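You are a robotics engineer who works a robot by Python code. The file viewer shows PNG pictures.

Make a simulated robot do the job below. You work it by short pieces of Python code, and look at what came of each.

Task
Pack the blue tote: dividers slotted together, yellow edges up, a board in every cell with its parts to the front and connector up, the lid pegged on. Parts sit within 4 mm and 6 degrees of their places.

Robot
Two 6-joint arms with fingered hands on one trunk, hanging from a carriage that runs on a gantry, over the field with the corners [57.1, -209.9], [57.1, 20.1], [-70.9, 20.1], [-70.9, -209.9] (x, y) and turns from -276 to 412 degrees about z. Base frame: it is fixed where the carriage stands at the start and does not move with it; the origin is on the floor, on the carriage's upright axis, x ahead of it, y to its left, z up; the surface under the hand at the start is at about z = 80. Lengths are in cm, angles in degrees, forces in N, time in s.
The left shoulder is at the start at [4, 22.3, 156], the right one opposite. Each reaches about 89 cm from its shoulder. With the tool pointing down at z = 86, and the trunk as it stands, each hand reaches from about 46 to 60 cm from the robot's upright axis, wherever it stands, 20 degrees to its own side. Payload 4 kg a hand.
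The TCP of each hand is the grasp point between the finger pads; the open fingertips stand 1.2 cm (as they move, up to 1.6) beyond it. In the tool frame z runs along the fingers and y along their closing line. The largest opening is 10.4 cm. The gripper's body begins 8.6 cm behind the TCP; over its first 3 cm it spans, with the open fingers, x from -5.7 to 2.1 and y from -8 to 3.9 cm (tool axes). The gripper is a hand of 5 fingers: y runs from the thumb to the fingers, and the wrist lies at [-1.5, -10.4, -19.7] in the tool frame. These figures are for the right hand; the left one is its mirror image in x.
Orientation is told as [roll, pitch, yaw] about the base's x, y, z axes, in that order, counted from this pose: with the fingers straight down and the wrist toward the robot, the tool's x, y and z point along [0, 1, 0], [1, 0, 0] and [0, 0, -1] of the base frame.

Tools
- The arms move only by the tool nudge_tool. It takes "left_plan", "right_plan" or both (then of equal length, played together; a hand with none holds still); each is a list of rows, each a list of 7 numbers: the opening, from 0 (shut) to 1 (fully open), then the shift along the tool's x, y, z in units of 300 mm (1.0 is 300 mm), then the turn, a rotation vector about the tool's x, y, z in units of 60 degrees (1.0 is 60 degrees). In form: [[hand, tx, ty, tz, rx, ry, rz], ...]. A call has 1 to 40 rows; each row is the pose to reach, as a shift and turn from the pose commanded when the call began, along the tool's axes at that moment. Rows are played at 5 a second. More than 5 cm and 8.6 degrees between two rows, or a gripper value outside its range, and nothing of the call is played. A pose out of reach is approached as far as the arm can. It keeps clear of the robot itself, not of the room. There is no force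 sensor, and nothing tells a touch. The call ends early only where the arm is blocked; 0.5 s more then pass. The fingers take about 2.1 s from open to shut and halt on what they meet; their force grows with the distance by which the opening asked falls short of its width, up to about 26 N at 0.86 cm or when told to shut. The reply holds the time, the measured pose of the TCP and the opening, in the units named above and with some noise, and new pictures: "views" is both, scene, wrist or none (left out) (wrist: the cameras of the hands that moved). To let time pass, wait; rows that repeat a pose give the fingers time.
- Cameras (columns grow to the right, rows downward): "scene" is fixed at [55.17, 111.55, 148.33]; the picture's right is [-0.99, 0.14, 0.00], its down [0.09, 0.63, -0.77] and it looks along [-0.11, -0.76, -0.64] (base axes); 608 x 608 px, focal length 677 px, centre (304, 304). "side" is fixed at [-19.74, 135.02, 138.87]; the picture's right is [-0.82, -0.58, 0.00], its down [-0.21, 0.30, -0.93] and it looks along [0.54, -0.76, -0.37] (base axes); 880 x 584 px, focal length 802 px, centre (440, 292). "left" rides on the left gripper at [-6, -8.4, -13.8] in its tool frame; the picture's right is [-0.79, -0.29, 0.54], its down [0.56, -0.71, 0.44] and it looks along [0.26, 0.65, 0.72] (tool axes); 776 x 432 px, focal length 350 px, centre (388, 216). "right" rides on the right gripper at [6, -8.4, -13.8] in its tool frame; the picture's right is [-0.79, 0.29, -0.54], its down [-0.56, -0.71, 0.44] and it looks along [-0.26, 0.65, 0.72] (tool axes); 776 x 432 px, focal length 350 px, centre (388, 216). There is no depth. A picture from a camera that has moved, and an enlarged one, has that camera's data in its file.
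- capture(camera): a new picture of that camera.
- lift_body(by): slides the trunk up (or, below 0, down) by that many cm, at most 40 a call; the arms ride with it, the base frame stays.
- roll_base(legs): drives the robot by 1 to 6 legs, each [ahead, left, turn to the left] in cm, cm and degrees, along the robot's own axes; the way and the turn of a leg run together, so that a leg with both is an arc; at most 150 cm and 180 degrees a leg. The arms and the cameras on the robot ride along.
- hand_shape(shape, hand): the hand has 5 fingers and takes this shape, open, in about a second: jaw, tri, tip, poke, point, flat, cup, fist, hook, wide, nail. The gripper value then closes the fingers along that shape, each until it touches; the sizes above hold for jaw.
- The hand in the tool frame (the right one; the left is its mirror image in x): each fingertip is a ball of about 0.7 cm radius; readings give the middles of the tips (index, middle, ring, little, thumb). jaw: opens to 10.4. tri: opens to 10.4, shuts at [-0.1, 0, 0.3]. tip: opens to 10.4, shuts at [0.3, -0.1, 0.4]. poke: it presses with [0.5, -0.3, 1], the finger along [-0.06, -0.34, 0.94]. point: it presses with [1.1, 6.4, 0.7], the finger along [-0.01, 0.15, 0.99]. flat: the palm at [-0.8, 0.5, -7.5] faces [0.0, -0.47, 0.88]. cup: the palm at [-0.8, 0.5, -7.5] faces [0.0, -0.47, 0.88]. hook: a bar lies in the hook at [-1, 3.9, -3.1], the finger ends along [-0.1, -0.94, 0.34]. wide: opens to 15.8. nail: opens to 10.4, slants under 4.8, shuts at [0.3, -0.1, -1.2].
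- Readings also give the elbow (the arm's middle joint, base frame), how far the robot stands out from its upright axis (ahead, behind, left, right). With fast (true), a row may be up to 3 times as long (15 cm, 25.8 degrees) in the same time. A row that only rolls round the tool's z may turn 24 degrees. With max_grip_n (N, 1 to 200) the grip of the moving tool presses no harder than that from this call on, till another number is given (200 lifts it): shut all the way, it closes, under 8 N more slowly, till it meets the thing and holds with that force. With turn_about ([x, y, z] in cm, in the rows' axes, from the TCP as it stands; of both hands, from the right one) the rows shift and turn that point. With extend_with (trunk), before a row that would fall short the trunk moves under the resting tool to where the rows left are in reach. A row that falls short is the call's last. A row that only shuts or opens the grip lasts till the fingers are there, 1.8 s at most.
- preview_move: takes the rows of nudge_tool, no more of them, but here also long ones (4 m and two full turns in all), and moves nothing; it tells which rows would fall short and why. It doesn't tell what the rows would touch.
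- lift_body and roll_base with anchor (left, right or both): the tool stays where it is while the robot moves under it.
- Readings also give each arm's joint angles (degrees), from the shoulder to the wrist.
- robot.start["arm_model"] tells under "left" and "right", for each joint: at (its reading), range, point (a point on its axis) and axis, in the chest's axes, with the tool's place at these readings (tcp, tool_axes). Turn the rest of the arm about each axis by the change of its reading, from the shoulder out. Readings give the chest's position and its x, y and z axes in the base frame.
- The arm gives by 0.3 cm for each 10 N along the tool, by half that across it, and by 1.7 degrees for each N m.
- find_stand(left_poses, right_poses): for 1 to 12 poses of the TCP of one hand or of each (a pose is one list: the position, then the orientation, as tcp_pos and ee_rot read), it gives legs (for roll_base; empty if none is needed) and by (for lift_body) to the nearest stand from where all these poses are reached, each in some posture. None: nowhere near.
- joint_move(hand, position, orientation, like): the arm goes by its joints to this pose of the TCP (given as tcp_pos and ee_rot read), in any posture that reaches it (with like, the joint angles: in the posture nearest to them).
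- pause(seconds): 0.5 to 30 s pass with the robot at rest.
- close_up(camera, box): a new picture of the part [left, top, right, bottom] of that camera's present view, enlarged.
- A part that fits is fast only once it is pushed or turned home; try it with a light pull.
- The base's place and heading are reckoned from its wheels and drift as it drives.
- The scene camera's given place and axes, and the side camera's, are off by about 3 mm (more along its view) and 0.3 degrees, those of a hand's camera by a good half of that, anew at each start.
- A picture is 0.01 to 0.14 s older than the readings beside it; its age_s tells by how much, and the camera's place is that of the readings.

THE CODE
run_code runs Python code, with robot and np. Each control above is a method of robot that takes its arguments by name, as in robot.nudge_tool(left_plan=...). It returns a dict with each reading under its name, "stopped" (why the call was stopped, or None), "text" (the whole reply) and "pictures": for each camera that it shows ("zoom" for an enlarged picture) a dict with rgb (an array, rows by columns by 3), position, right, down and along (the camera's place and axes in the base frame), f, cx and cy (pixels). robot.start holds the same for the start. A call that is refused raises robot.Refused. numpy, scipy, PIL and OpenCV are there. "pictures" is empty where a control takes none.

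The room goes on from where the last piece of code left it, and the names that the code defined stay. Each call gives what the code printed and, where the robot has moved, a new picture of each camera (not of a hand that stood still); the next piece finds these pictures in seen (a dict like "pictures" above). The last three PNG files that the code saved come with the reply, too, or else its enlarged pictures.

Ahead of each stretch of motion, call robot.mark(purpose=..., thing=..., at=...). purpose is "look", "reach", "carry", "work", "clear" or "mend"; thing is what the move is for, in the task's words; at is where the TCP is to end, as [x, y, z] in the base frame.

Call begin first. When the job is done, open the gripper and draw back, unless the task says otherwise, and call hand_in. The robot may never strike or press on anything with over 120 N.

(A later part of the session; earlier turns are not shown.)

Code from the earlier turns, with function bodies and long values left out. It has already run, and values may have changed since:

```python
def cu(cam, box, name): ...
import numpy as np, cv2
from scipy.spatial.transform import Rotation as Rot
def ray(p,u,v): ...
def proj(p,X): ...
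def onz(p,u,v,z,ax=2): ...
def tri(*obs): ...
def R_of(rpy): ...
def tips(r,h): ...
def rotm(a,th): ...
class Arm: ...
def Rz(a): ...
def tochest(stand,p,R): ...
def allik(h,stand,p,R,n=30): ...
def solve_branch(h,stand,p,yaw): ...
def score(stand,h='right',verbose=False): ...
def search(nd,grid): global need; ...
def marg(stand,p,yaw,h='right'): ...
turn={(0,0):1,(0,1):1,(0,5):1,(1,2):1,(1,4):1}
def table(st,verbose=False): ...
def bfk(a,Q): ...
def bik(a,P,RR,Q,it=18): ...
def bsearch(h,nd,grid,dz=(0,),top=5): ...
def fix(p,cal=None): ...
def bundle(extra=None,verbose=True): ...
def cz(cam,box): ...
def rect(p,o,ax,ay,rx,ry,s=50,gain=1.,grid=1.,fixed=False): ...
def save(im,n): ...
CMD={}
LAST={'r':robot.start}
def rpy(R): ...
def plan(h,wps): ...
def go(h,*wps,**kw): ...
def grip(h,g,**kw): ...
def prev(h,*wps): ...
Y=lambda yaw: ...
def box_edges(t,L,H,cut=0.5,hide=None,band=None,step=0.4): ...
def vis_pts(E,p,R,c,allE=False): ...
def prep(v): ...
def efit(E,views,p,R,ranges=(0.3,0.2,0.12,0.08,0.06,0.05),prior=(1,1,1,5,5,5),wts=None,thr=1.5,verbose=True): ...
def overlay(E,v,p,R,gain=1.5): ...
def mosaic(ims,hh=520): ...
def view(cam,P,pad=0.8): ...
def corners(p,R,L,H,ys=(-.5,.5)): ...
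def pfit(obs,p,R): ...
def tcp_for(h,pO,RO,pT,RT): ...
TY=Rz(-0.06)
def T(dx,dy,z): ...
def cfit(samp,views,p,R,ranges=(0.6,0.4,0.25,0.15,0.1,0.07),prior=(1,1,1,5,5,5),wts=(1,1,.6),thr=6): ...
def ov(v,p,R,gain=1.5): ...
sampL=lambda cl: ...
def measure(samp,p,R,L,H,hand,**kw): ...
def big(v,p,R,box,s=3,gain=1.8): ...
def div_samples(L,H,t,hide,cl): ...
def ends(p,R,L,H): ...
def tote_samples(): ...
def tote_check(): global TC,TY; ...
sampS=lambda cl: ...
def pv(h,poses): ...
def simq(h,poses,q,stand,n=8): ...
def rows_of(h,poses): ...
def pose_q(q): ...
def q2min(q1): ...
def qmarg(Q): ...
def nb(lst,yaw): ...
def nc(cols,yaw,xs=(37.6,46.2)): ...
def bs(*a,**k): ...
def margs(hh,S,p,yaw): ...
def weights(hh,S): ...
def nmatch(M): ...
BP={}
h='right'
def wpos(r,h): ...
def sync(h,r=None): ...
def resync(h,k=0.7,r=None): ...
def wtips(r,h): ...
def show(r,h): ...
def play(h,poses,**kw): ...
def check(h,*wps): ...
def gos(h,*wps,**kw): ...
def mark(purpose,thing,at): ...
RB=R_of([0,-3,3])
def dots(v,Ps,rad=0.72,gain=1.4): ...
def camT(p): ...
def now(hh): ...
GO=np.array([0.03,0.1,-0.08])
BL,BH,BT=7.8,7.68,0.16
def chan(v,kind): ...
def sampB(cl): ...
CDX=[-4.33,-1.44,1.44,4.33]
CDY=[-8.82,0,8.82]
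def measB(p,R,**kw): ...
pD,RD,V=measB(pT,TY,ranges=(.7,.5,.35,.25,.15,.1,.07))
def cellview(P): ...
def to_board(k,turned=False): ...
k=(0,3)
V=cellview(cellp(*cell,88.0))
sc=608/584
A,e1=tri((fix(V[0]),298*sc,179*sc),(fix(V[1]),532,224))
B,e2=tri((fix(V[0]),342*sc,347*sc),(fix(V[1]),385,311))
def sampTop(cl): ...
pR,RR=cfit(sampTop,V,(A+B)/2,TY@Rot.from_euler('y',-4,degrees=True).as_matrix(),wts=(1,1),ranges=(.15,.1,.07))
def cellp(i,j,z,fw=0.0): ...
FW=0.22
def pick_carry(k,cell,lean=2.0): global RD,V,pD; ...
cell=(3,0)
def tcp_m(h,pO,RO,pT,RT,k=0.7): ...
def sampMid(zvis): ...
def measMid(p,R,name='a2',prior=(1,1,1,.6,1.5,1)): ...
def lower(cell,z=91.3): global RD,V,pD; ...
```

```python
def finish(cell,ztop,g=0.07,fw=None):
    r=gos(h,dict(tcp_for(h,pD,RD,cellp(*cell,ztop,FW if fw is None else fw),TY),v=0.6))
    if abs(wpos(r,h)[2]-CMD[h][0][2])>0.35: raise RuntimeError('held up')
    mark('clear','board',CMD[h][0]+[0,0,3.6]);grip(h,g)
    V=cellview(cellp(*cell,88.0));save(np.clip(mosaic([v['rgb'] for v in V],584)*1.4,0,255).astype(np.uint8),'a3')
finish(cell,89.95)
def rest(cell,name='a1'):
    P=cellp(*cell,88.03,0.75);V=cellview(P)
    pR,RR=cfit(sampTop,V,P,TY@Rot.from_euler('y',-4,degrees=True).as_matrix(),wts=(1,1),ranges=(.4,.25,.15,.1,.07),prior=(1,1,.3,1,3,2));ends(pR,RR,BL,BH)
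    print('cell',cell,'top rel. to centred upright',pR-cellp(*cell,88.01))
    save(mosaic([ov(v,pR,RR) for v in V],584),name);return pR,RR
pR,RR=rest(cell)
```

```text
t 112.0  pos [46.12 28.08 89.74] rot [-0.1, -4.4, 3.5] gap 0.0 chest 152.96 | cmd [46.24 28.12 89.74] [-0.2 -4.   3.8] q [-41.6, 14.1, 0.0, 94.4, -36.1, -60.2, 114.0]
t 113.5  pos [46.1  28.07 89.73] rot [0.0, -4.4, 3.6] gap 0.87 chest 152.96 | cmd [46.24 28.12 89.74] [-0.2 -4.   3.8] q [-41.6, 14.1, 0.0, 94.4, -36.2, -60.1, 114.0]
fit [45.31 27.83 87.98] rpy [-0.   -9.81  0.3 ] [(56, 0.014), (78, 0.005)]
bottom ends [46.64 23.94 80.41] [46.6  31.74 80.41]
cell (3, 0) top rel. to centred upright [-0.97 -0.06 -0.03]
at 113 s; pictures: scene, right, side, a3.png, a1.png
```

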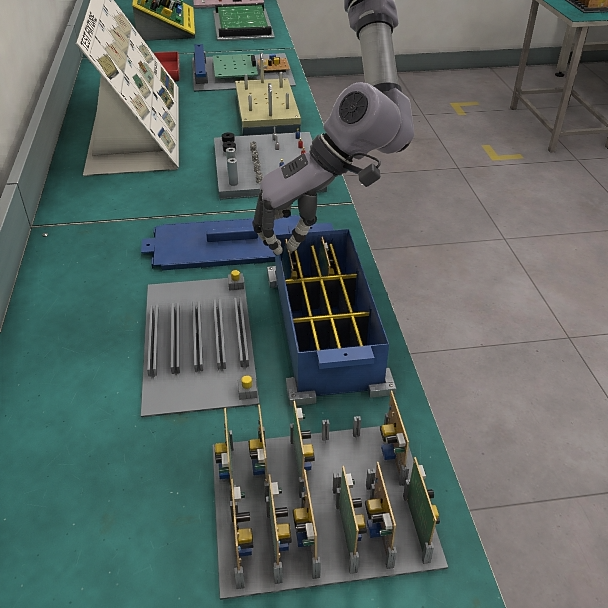

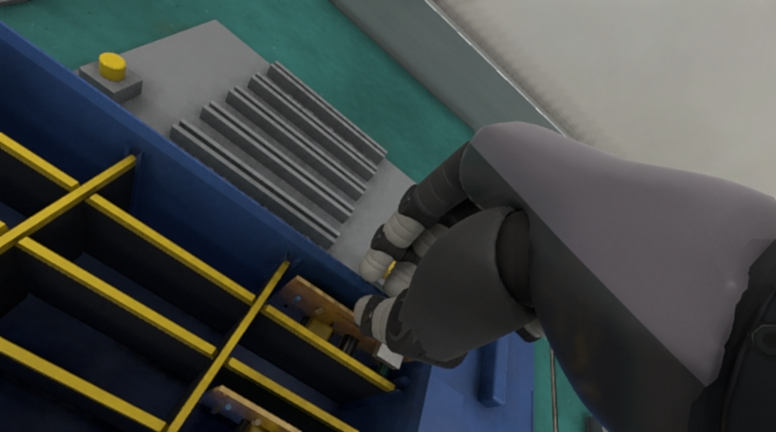

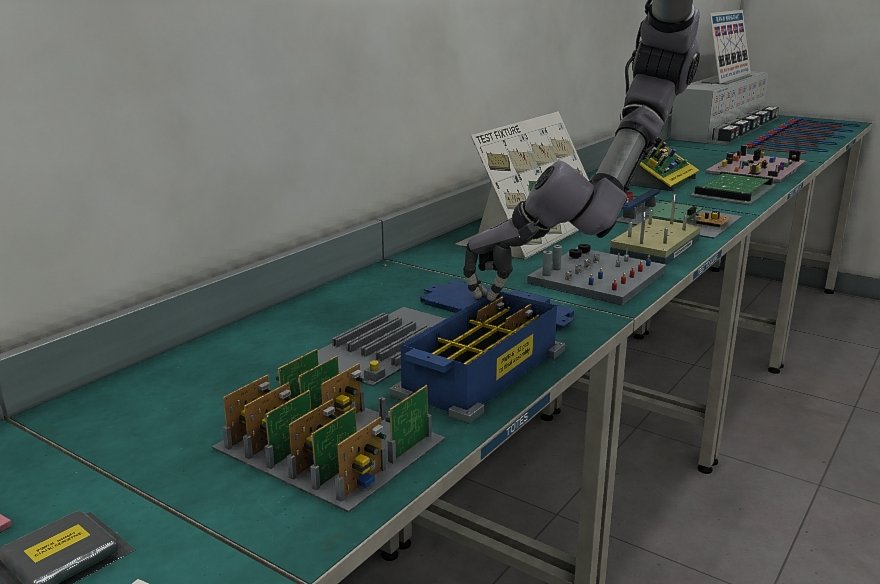

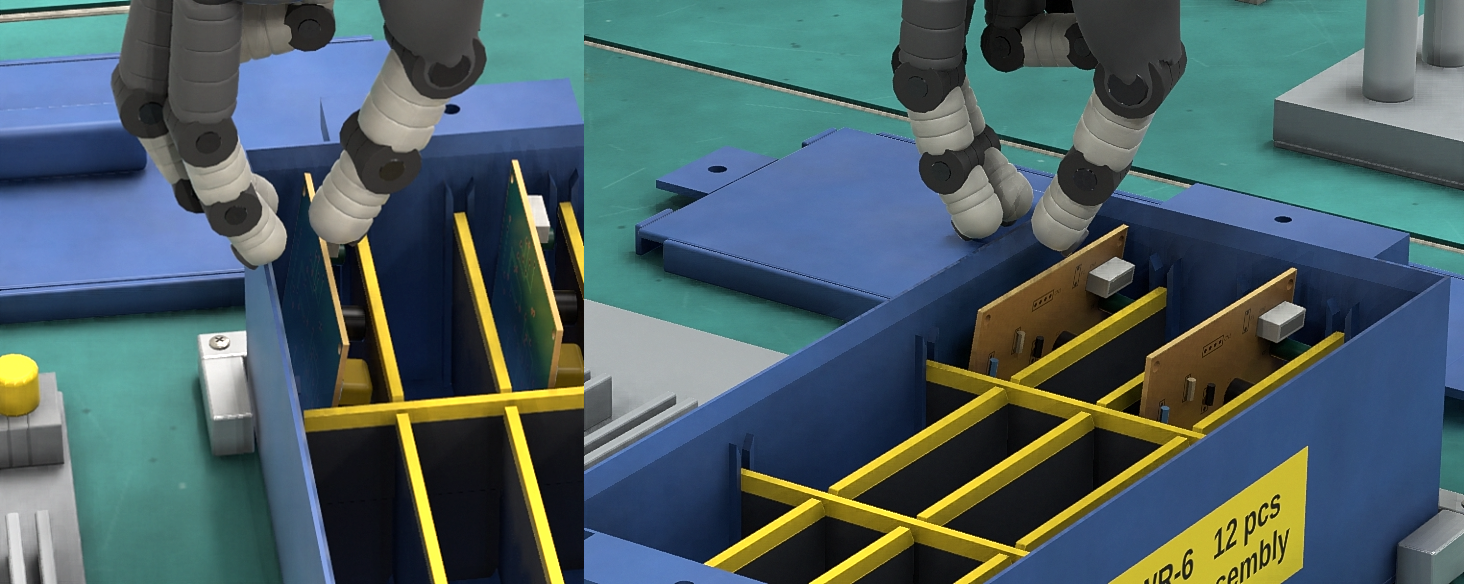

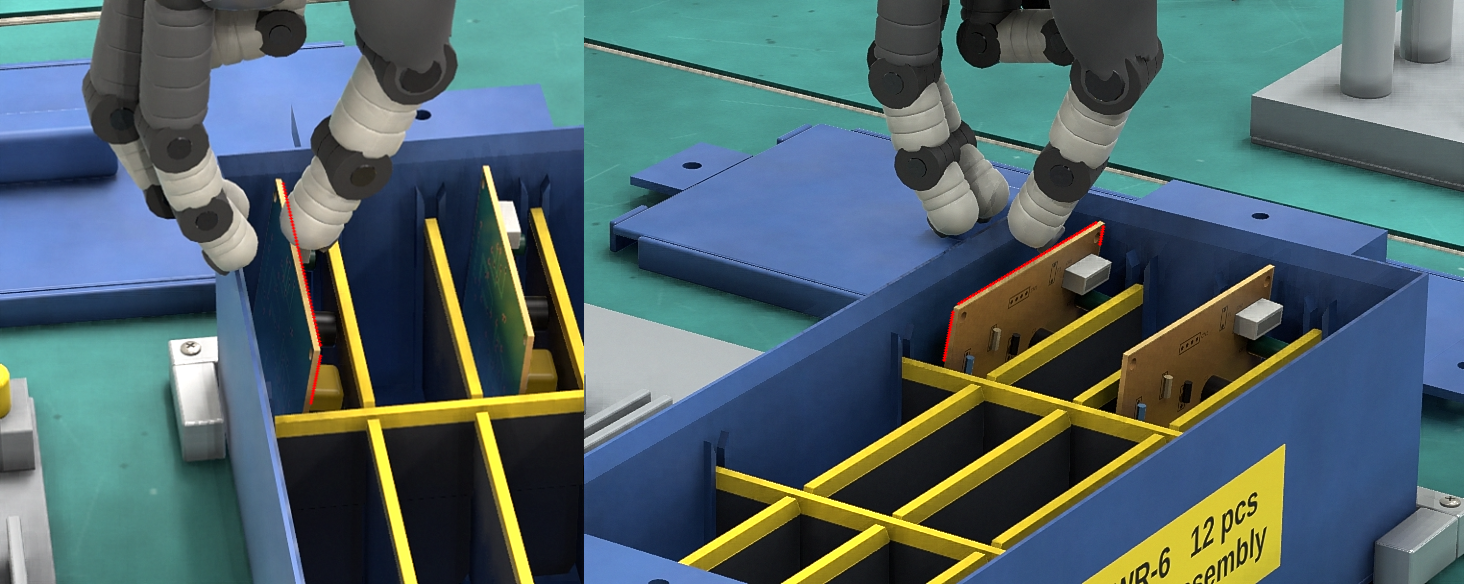

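```python
FW=0.2
P=np.array([39.70,28.03,88.03]);p=CMD[h][0]
mark('mend','board',P+GO)
RM=R_of([0,-4,3])
print(pv(h,[(cellp(0,0,97),R_of([0,-1,3])),(cellp(0,0,88),R_of([0,-1,3]))]))
r=gos(h,dict(p=p+[-0.3,0,1.2],v=1.5,r=0.6),dict(p=P+[0.2,0.05,2.7],R=RM,g=0.11,v=2.5,r=0.8),dict(p=P+[0.2,0.05,1.5],v=1.2))
TR=wtips(r,h);V=cellview(P);save(mosaic([dots(v,TR[[0,1,4]]) for v in V],584),'a1')
```

```text
every row is in reach
t 115.2  pos [39.7  28.02 89.45] rot [0.1, -4.4, 3.1] gap 1.17 chest 152.97 | cmd [39.9  28.08 89.53] [ 0. -4.  3.] q [-41.3, 3.3, 0.0, 95.5, -45.8, -60.9, 112.4]
at 115 s; pictures: scene, right, side, a1.png
```

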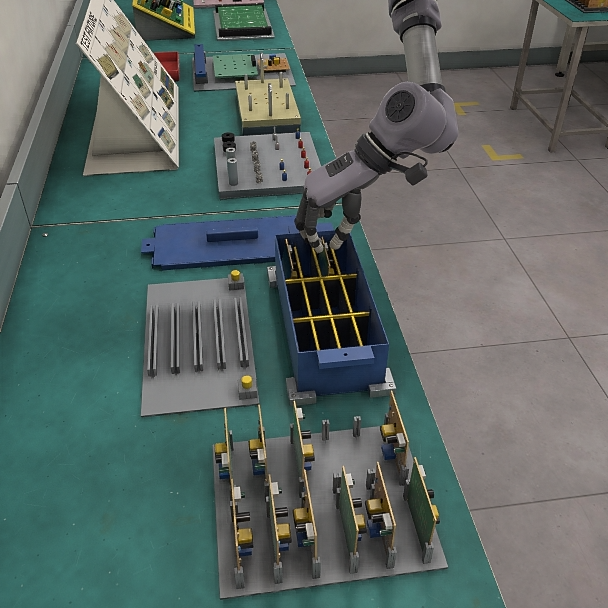

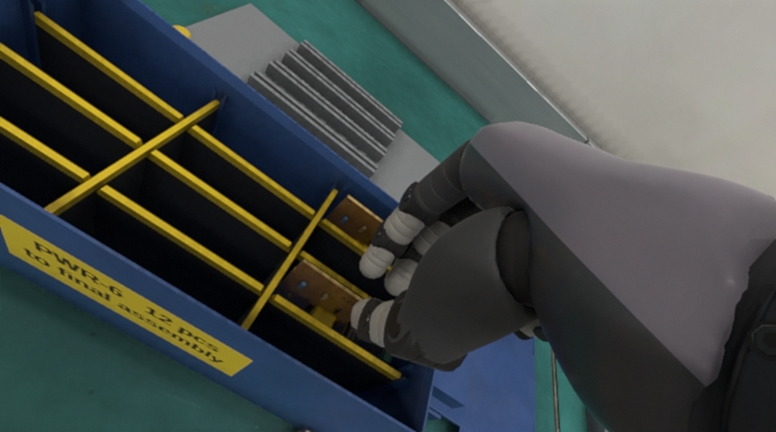

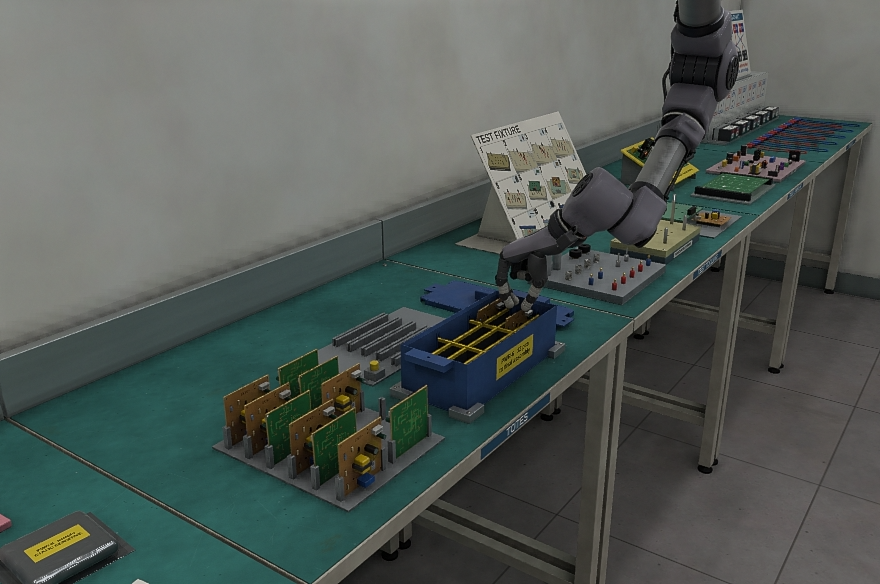

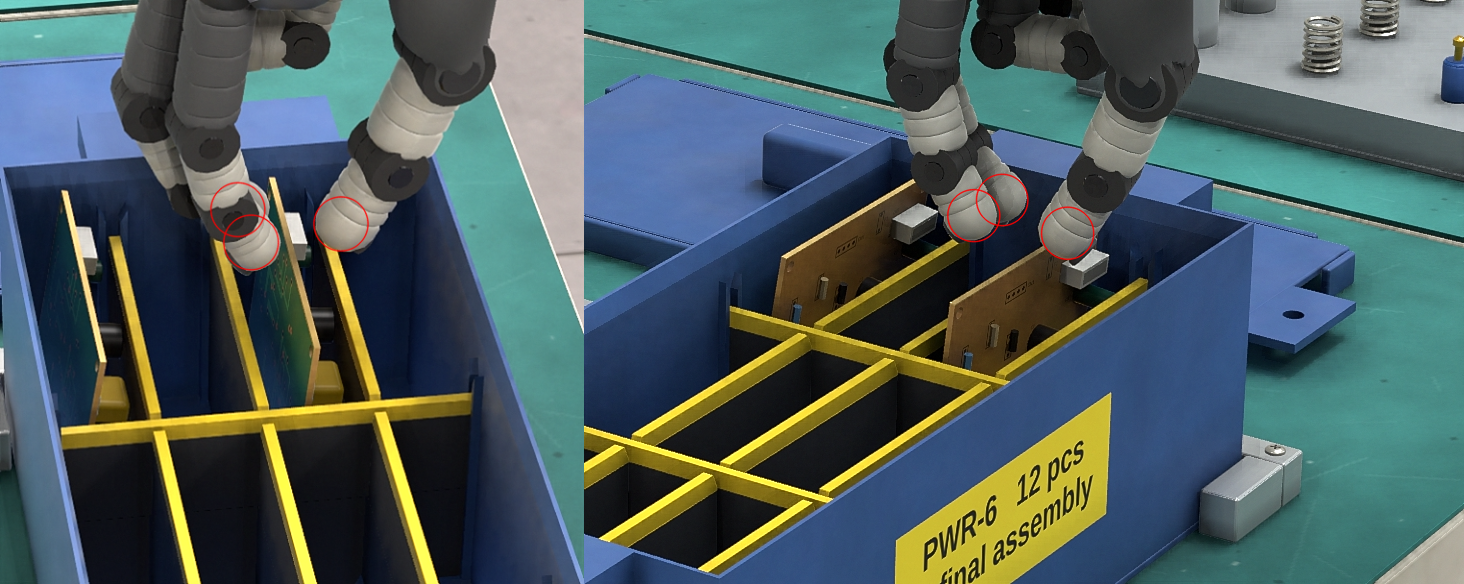

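```python
resync(h,0.6)
go(h,dict(p=P+[0.08,0.08,-0.08],R=RM,v=1.0));grip(h,0.0);resync(h,0.5)
RO=Rot.from_euler('y',-4.5,degrees=True).as_matrix();cell=(0,0);mark('mend','board',cellp(*cell,88.0))
pT=cellp(*cell,96.7,0.05)
gos(h,dict(tcp_for(h,P,RO,cellp(1,0,89.3,0.1)+[0,.1,0],TY),v=0.7,r=0.4),dict(tcp_for(h,P,RO,cellp(1,0,95.9,0.1)+[0,.1,0],TY),v=2,r=1.0),dict(tcp_for(h,P,RO,pT,TY),v=2))
pD,RD,V=measB(pT,TY,ranges=(.7,.5,.35,.25,.15,.1,.07));print('target',pT)
```

```text
t 116.2  pos [39.82 28.13 88.05] rot [0.1, -4.0, 2.9] gap 1.17 chest 152.96 | cmd [39.78 28.11 87.95] [ 0. -4.  3.] q [-39.8, 3.4, 0.0, 91.9, -46.1, -59.2, 113.9]
t 117.3  pos [39.82 28.09 88.05] rot [0.0, -4.0, 2.9] gap 0.02 chest 152.96 | cmd [39.78 28.11 87.95] [ 0. -4.  3.] q [-39.8, 3.4, 0.0, 92.0, -46.1, -59.2, 113.9]
t 119.5  pos [37.67 27.87 96.57] rot [0.0, 0.3, 3.1] gap 0.02 chest 152.97 | cmd [37.67 27.97 96.66] [0.2 0.5 2.9] q [-47.7, 1.8, 0.0, 115.1, -38.1, -69.3, 100.3]
fit [31.32 27.98 93.5 ] rpy [ 37.9  -40.72 -19.27] [(29, 0.007)]
bottom ends [37.07 27.7  87.09] [36.15 34.55 90.72]
target [37.57 27.9  96.7 ]
at 120 s; pictures: scene, right, side, a1.png
```

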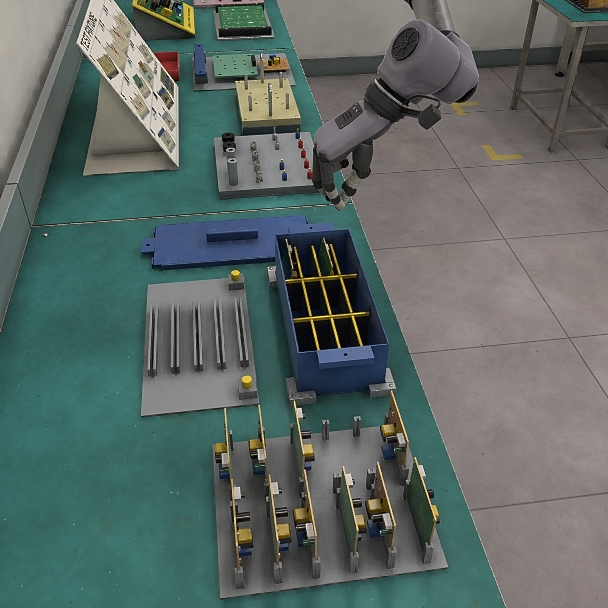

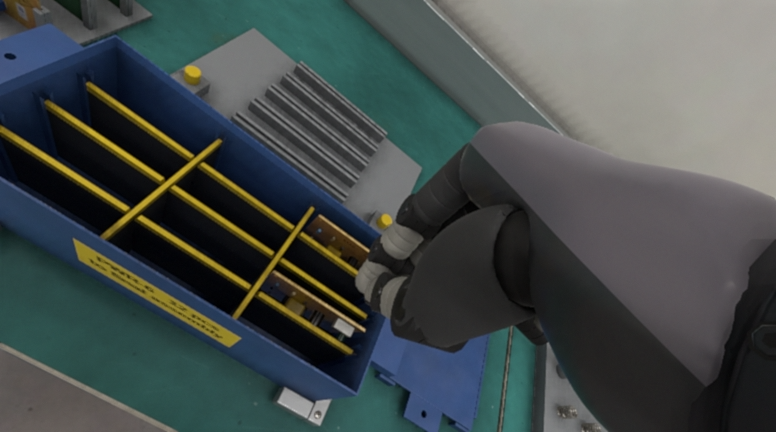

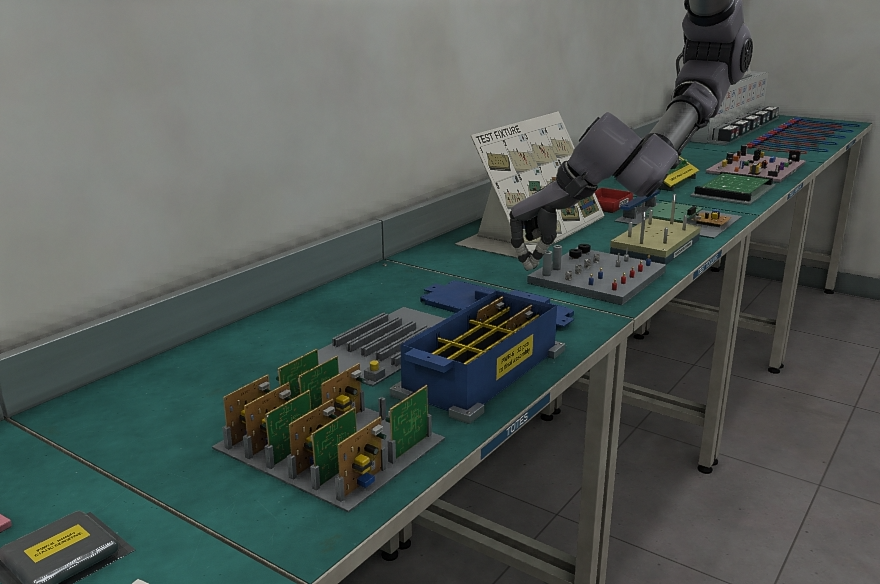

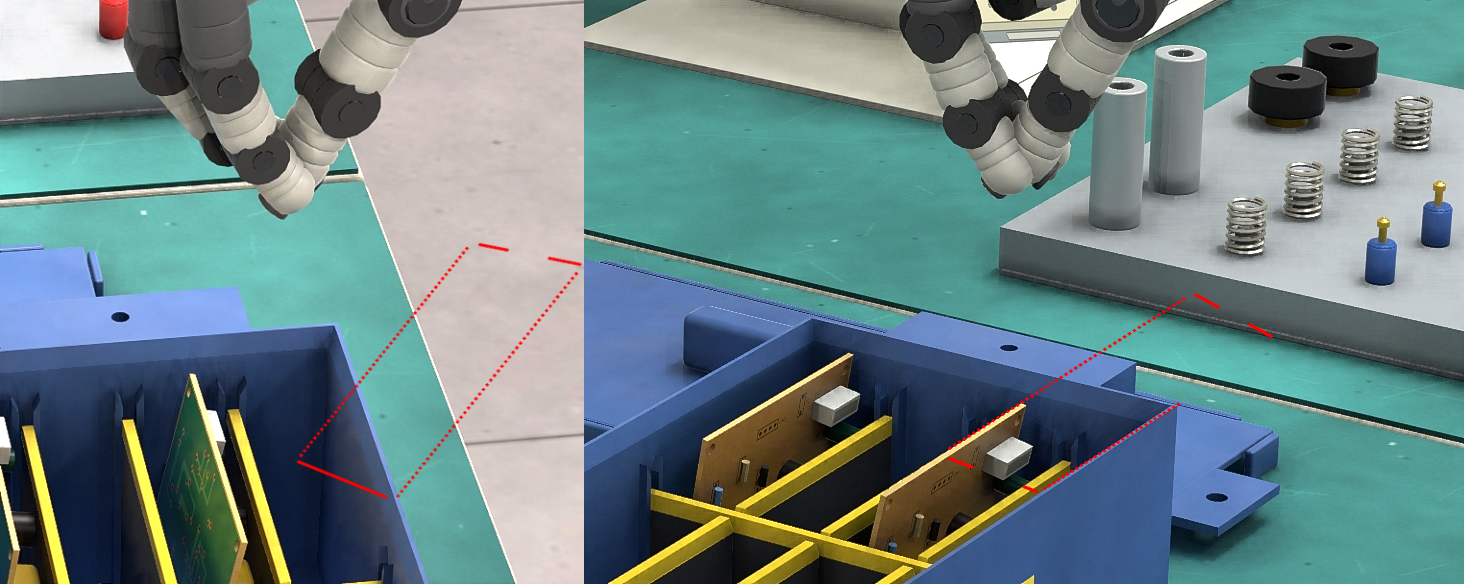

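```python
pR,RR=rest((1,0),'a2')
P=pR.copy();RM=R_of([0,-8,3]);mark('mend','board',P+[0,0,-.3])
r=gos(h,dict(p=P+[0.2,0.1,2.8],R=RM,g=0.11,v=2.0,r=0.8),dict(p=P+[0.2,0.1,1.4],v=1.2))
resync(h,0.6)
go(h,dict(p=P+[0.1,0.1,-0.4],R=RM,v=1.0));r=grip(h,0.0);resync(h,0.5);print(r['right_fingertips'])
TR=wtips(r,h);V=cellview(P);save(mosaic([dots(v,TR[[0,1,4]]) for v in V],584),'a1')
```

```text
fit [39.38 28.2  87.96] rpy [  0.53 -13.78   0.73] [(70, 0.008), (78, 0.006)]
bottom ends [41.27 24.39 80.47] [41.15 32.19 80.54]
cell (1, 0) top rel. to centred upright [-1.13  0.3  -0.05]
t 121.1  pos [39.57 28.27 89.26] rot [0.2, -8.1, 3.1] gap 1.06 chest 152.96 | cmd [39.58 28.3  89.36] [ 0. -8.  3.] q [-40.4, 1.8, 0.0, 92.6, -52.1, -60.8, 116.0]
t 122.2  pos [39.42 28.37 87.48] rot [0.2, -8.1, 3.1] gap 1.06 chest 152.97 | cmd [39.48 28.3  87.56] [ 0. -8.  3.] q [-38.6, 1.4, 0.0, 87.9, -53.7, -59.0, 118.6]
t 123.3  pos [39.32 28.38 87.45] rot [0.3, -7.8, 2.9] gap 0.18 chest 152.96 | cmd [39.48 28.3  87.56] [ 0. -8.  3.] q [-38.6, 1.4, 0.0, 88.1, -53.4, -59.1, 118.5]
[[0.61, 0.76, 0.42], [-1.01, 0.67, 0.31], [-2.6, -0.64, -5.82], [-4.18, -0.88, -6.38], [0.11, -1.26, 0.29]]
at 123 s; pictures: scene, right, side, a2.png, a1.png
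```

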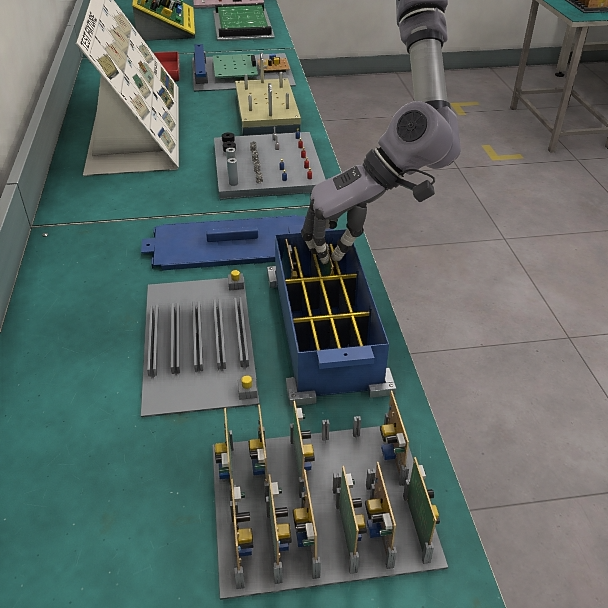

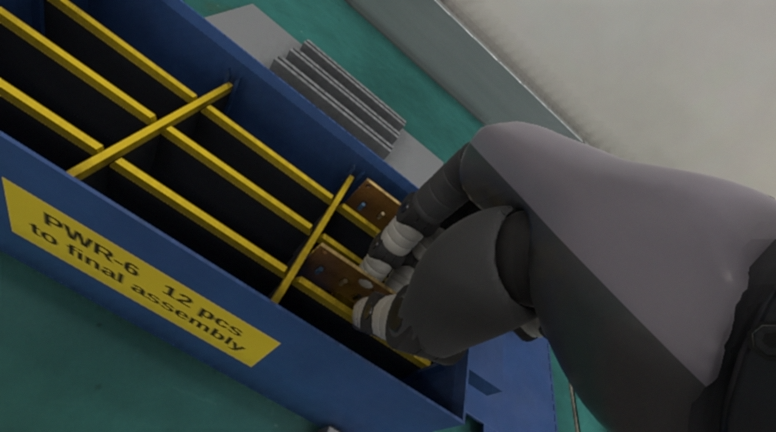

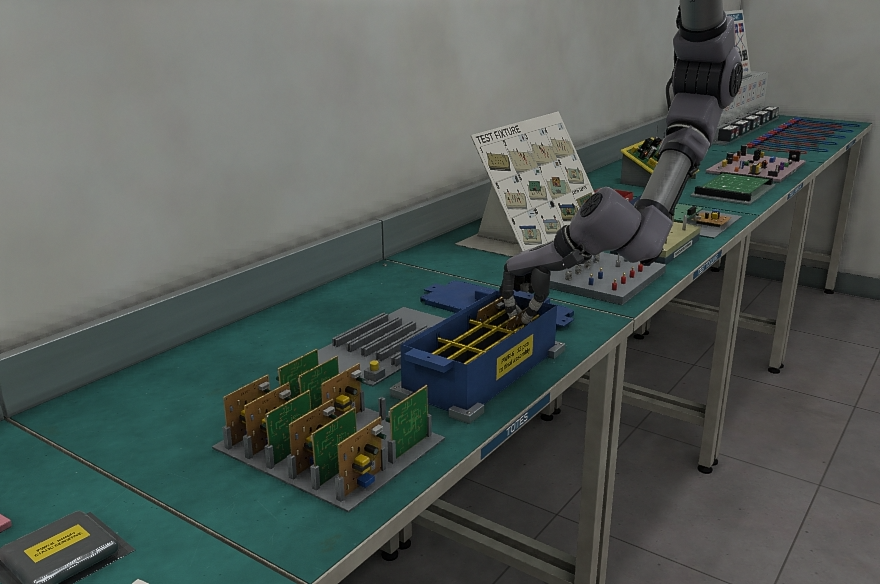

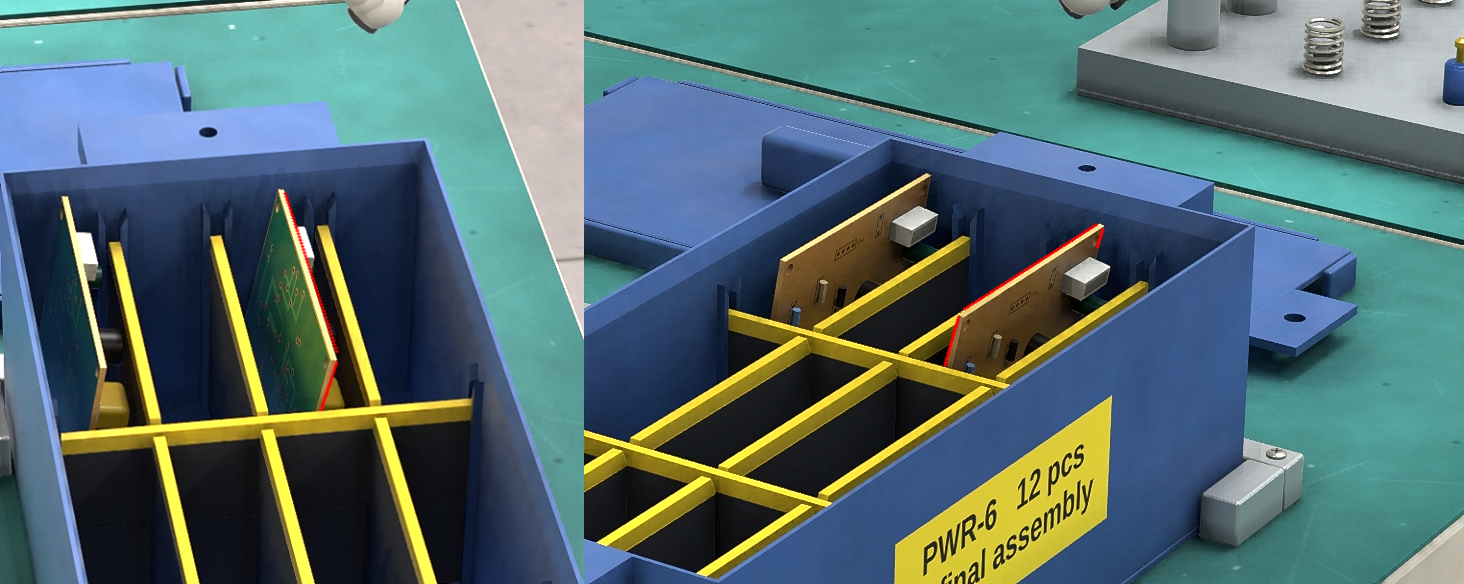

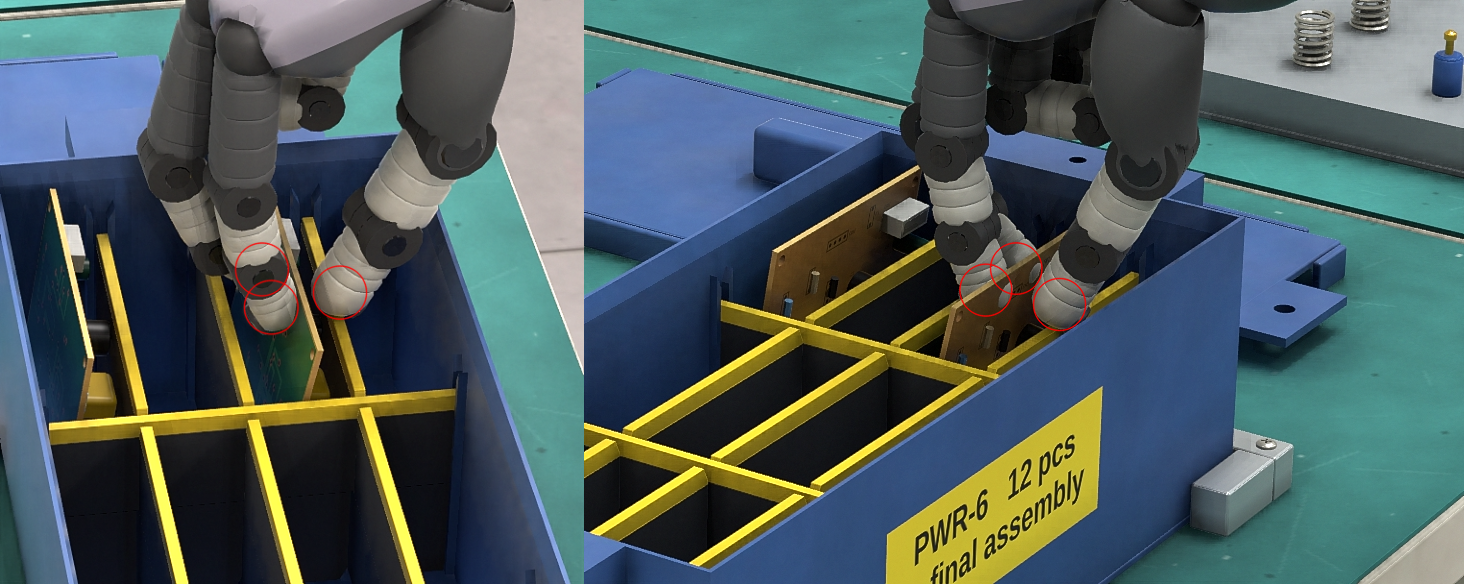

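```python
RM=R_of([0,-5,3])
go(h,dict(p=CMD[h][0]+[0.2,0,0.2],R=RM,g=0.1,v=0.5))
r=grip(h,0.0);print(r['right_fingertips'])
TR=wtips(r,h);V=cellview(P);save(mosaic([dots(v,TR[[0,1,4]]) for v in V],584),'a1')
```

```text
t 124.2  pos [39.64 28.29 87.61] rot [-0.4, -5.4, 3.2] gap 0.97 chest 152.96 | cmd [39.6  28.34 87.71] [-0. -5.  3.] q [-39.0, 2.6, 0.0, 90.4, -48.4, -59.5, 114.7]
t 125.1  pos [39.64 28.27 87.6 ] rot [-0.4, -5.4, 3.2] gap 0.0 chest 152.96 | cmd [39.6  28.34 87.71] [-0. -5.  3.] q [-39.0, 2.6, 0.0, 90.4, -48.5, -59.5, 114.8]
[[0.63, 0.61, 0.39], [-1.02, 0.62, 0.27], [-2.55, -0.71, -5.65], [-4.24, -0.9, -6.32], [0.0, -0.6, 0.19]]
at 125 s; pictures: scene, side, a1.png
```

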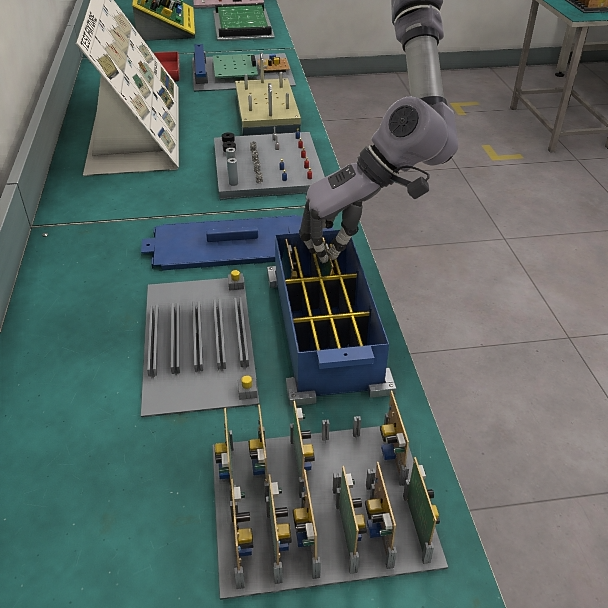

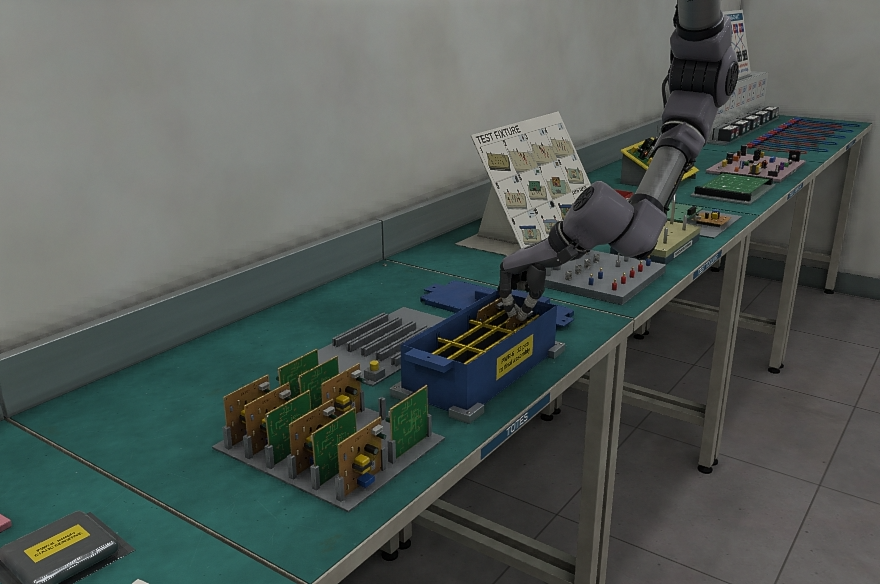

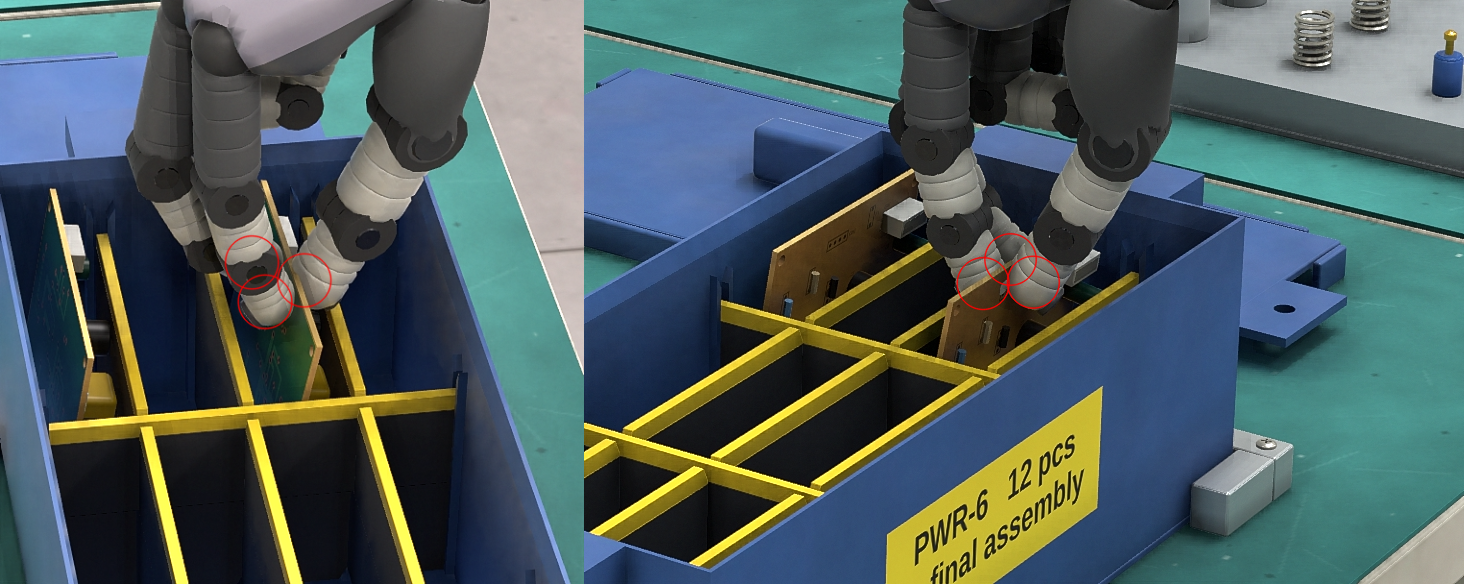

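```python
P=np.array([39.48,28.2,87.96]);RO=Rot.from_euler('y',-6.5,degrees=True).as_matrix()
pT=cellp(1,0,91.5,0.1)+[0,0.1,0]
gos(h,dict(tcp_for(h,P,RO,cellp(1,0,88.7,0.3)+[0,.2,0],TY),v=0.5,r=0.3),dict(tcp_for(h,P,RO,pT,TY),v=1.2))
pD,RD,V=measMid(pT,TY,prior=(1,1,1,2,4,2));print(pT,LAST['r']['right_fingertips'])
```

```text
t 126.7  pos [40.43 28.16 91.27] rot [0.1, 1.5, 2.6] gap 0.0 chest 152.96 | cmd [40.51 28.14 91.23] [0.3 1.5 2.9] q [-43.5, 7.6, 0.0, 103.2, -33.9, -64.0, 106.7]
fit [40.42 27.93 91.59] rpy [ 1.25  3.19 -1.22] [(93, 0.014), (100, 0.016)]
bottom ends [39.91 24.21 83.83] [40.09 32.01 84.  ]
[40.41 28.   91.5 ] [[0.63, 0.61, 0.39], [-1.0, 0.47, 0.24], [-2.65, -0.38, -6.58], [-4.34, -0.63, -7.07], [-0.05, -0.52, 0.14]]
at 127 s; pictures: scene, right, side, a2.png
```

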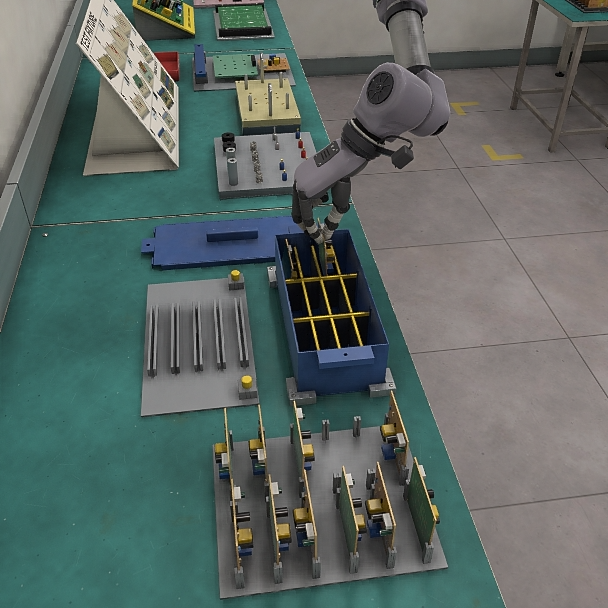

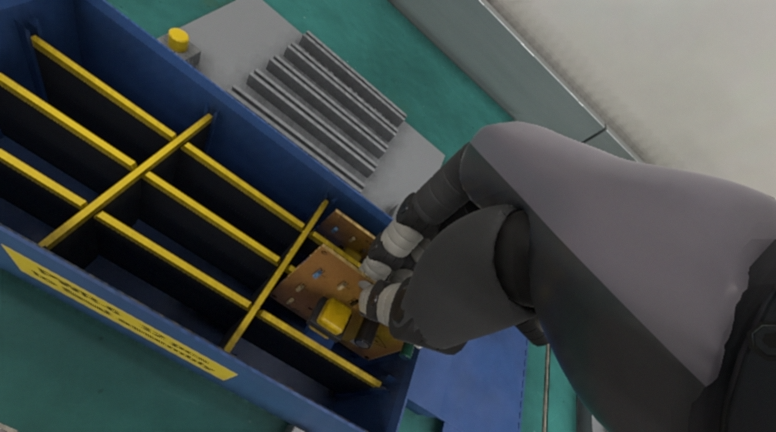

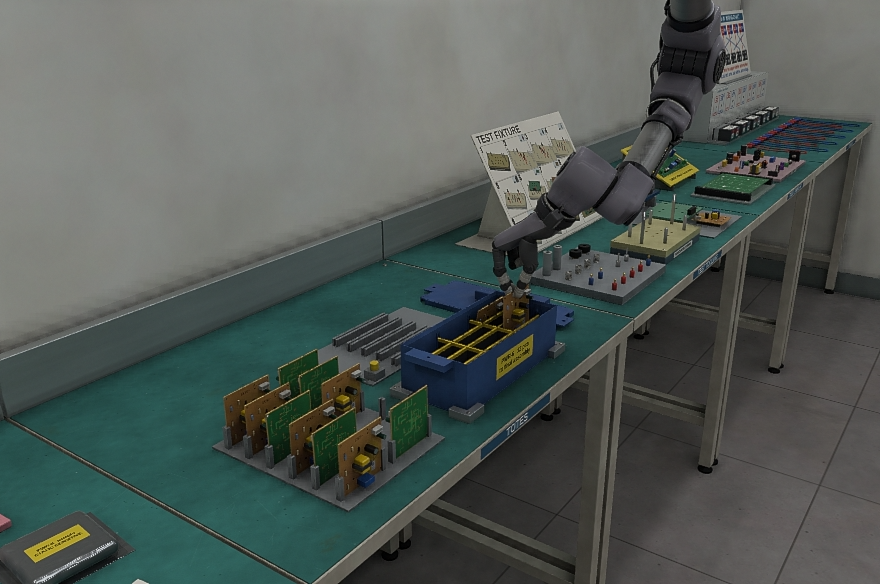

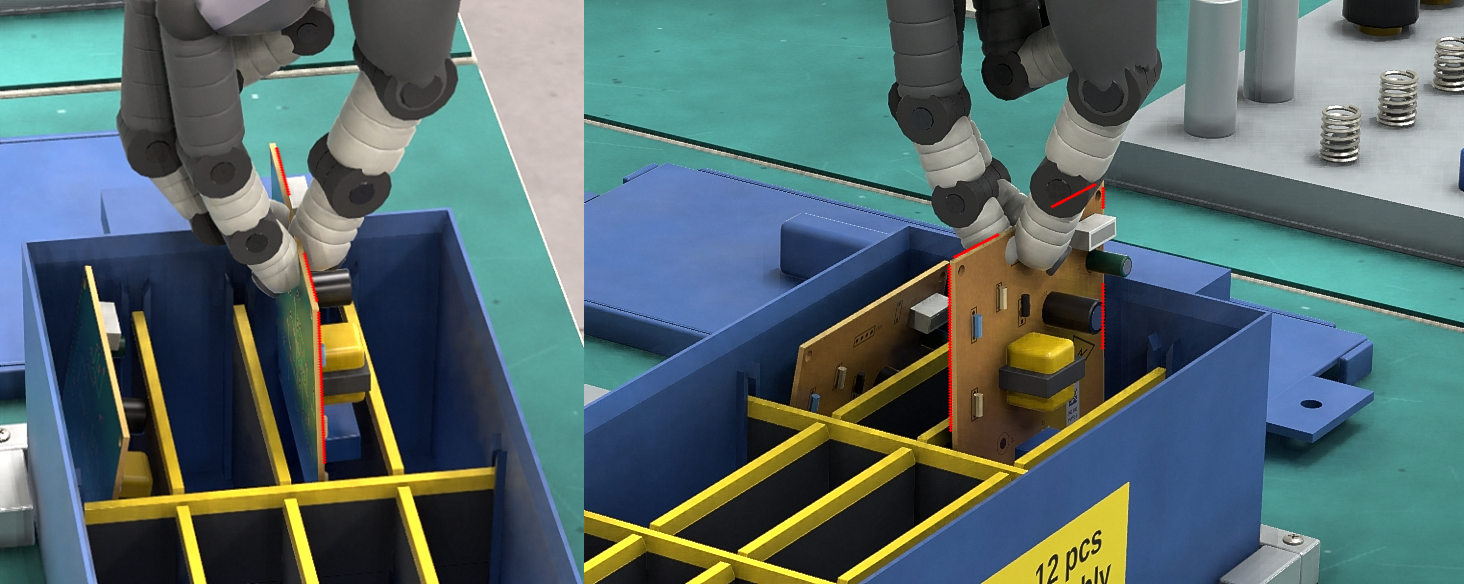

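```python
cell=(0,0);pT=cellp(*cell,96.7,0.05)
RD=Rot.from_euler('y',1,degrees=True).as_matrix()@RD
gos(h,dict(tcp_for(h,pD,RD,cellp(1,0,92.8,0.05)+[0,.1,0],TY),v=1.0,r=0.5),dict(tcp_for(h,pD,RD,cellp(1,0,96.1,0.1)+[0,.1,0],TY),v=2,r=0.8),dict(tcp_for(h,pD,RD,pT+[0,.1,0],TY),v=2))
pD,RD,V=measB(pT,TY,ranges=(.7,.5,.35,.25,.15,.1,.07));print('target',pT)
```

```text
t 128.4  pos [37.89 28.14 96.44] rot [-1.3, -2.5, 4.1] gap 0.0 chest 152.96 | cmd [37.68 28.2  96.35] [-1.2 -2.6  4.2] q [-46.4, 0.5, 0.0, 112.8, -42.3, -69.1, 100.1]
fit [37.82 27.88 96.75] rpy [-0.22  0.21  0.26] [(118, 0.013), (103, 0.01)]
bottom ends [37.81 23.96 89.08] [37.77 31.76 89.06]
target [37.57 27.9  96.7 ]
at 128 s; pictures: scene, right, side, a1.png
```

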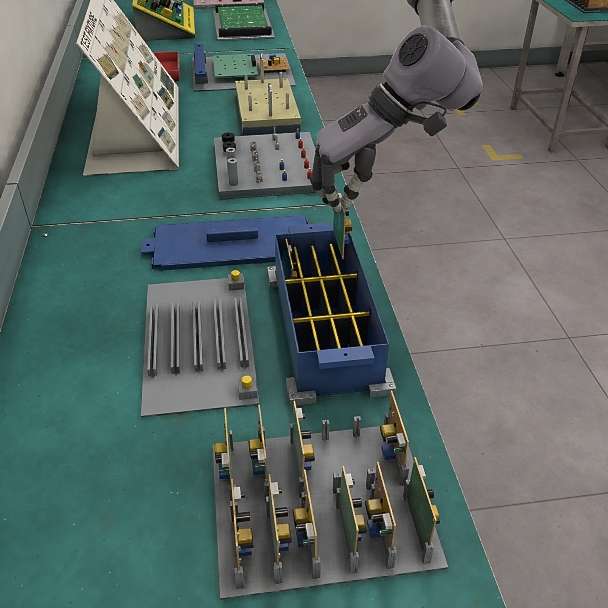

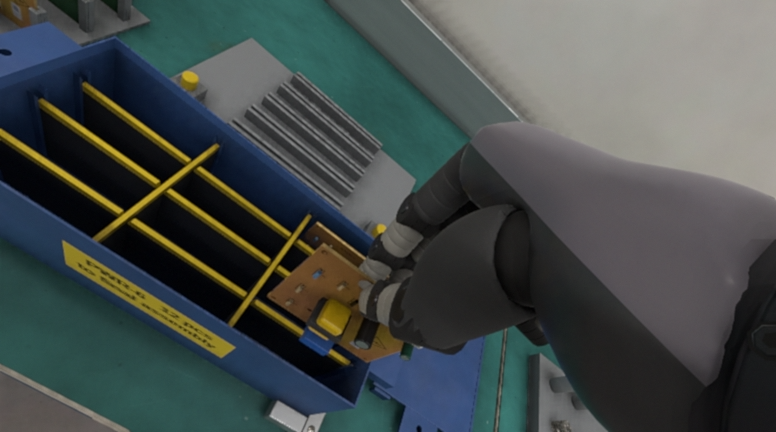

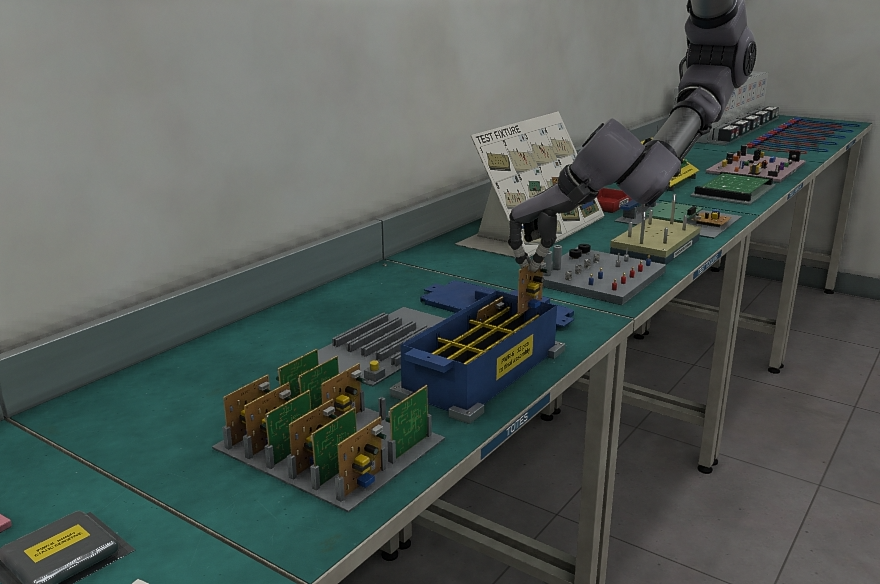

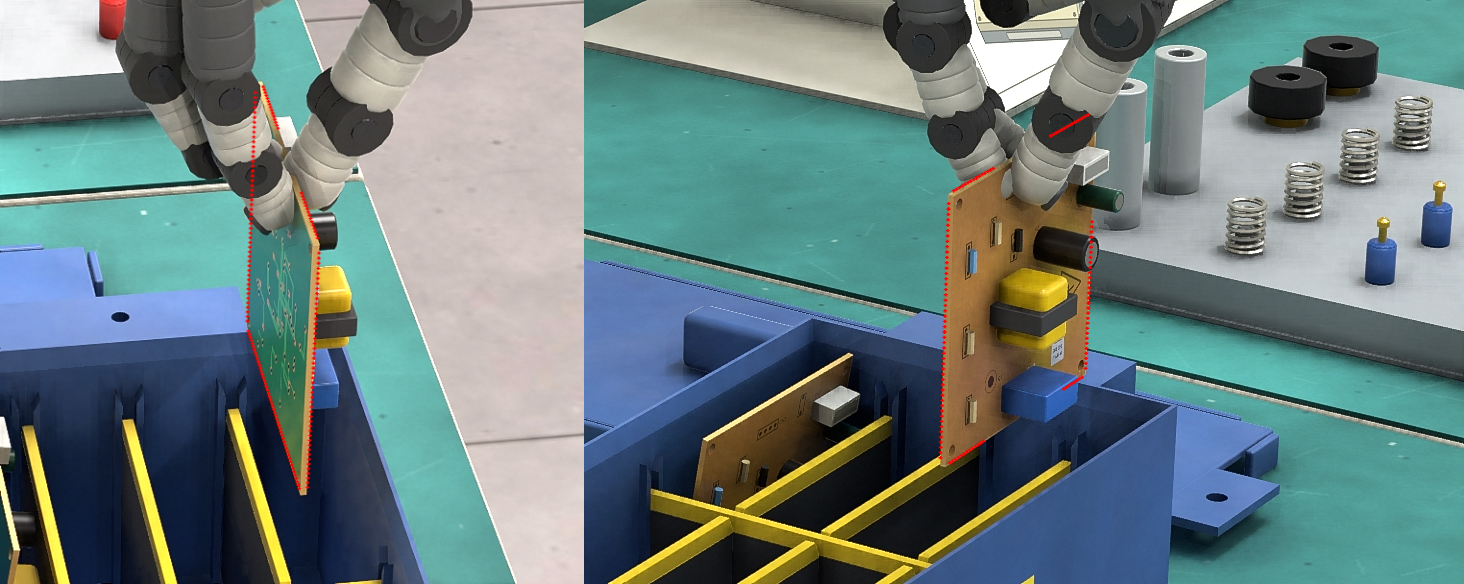

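```python
def lower(cell,z=90.6):
    global pD,RD,V
    pT=cellp(*cell,z,0.12)+[0,0.06*(1-cell[1]),0]
    gos(h,dict(tcp_m(h,pD,RD,cellp(*cell,96.3,0.08)+[0,0.06*(1-cell[1]),0],TY),v=0.45,r=0.15),dict(tcp_m(h,pD,RD,pT,TY),v=1.3))
    pD,RD,V=measMid(pT,TY);print('target',pT)
lower(cell)
```

```text
t 130.0  pos [37.45 28.33 90.39] rot [-0.9, -2.9, 3.7] gap 0.0 chest 152.96 | cmd [37.52 28.24 90.26] [-1.  -2.8  3.8] q [-41.7, -0.1, 0.0, 98.7, -46.2, -62.3, 107.9]
fit [37.42 28.14 90.74] rpy [ 1.47 -0.3  -0.38] [(88, 0.015), (71, 0.01)]
bottom ends [37.43 24.43 82.96] [37.48 32.23 83.16]
target [37.5  27.96 90.6 ]
at 130 s; pictures: scene, right, side, a2.png
```

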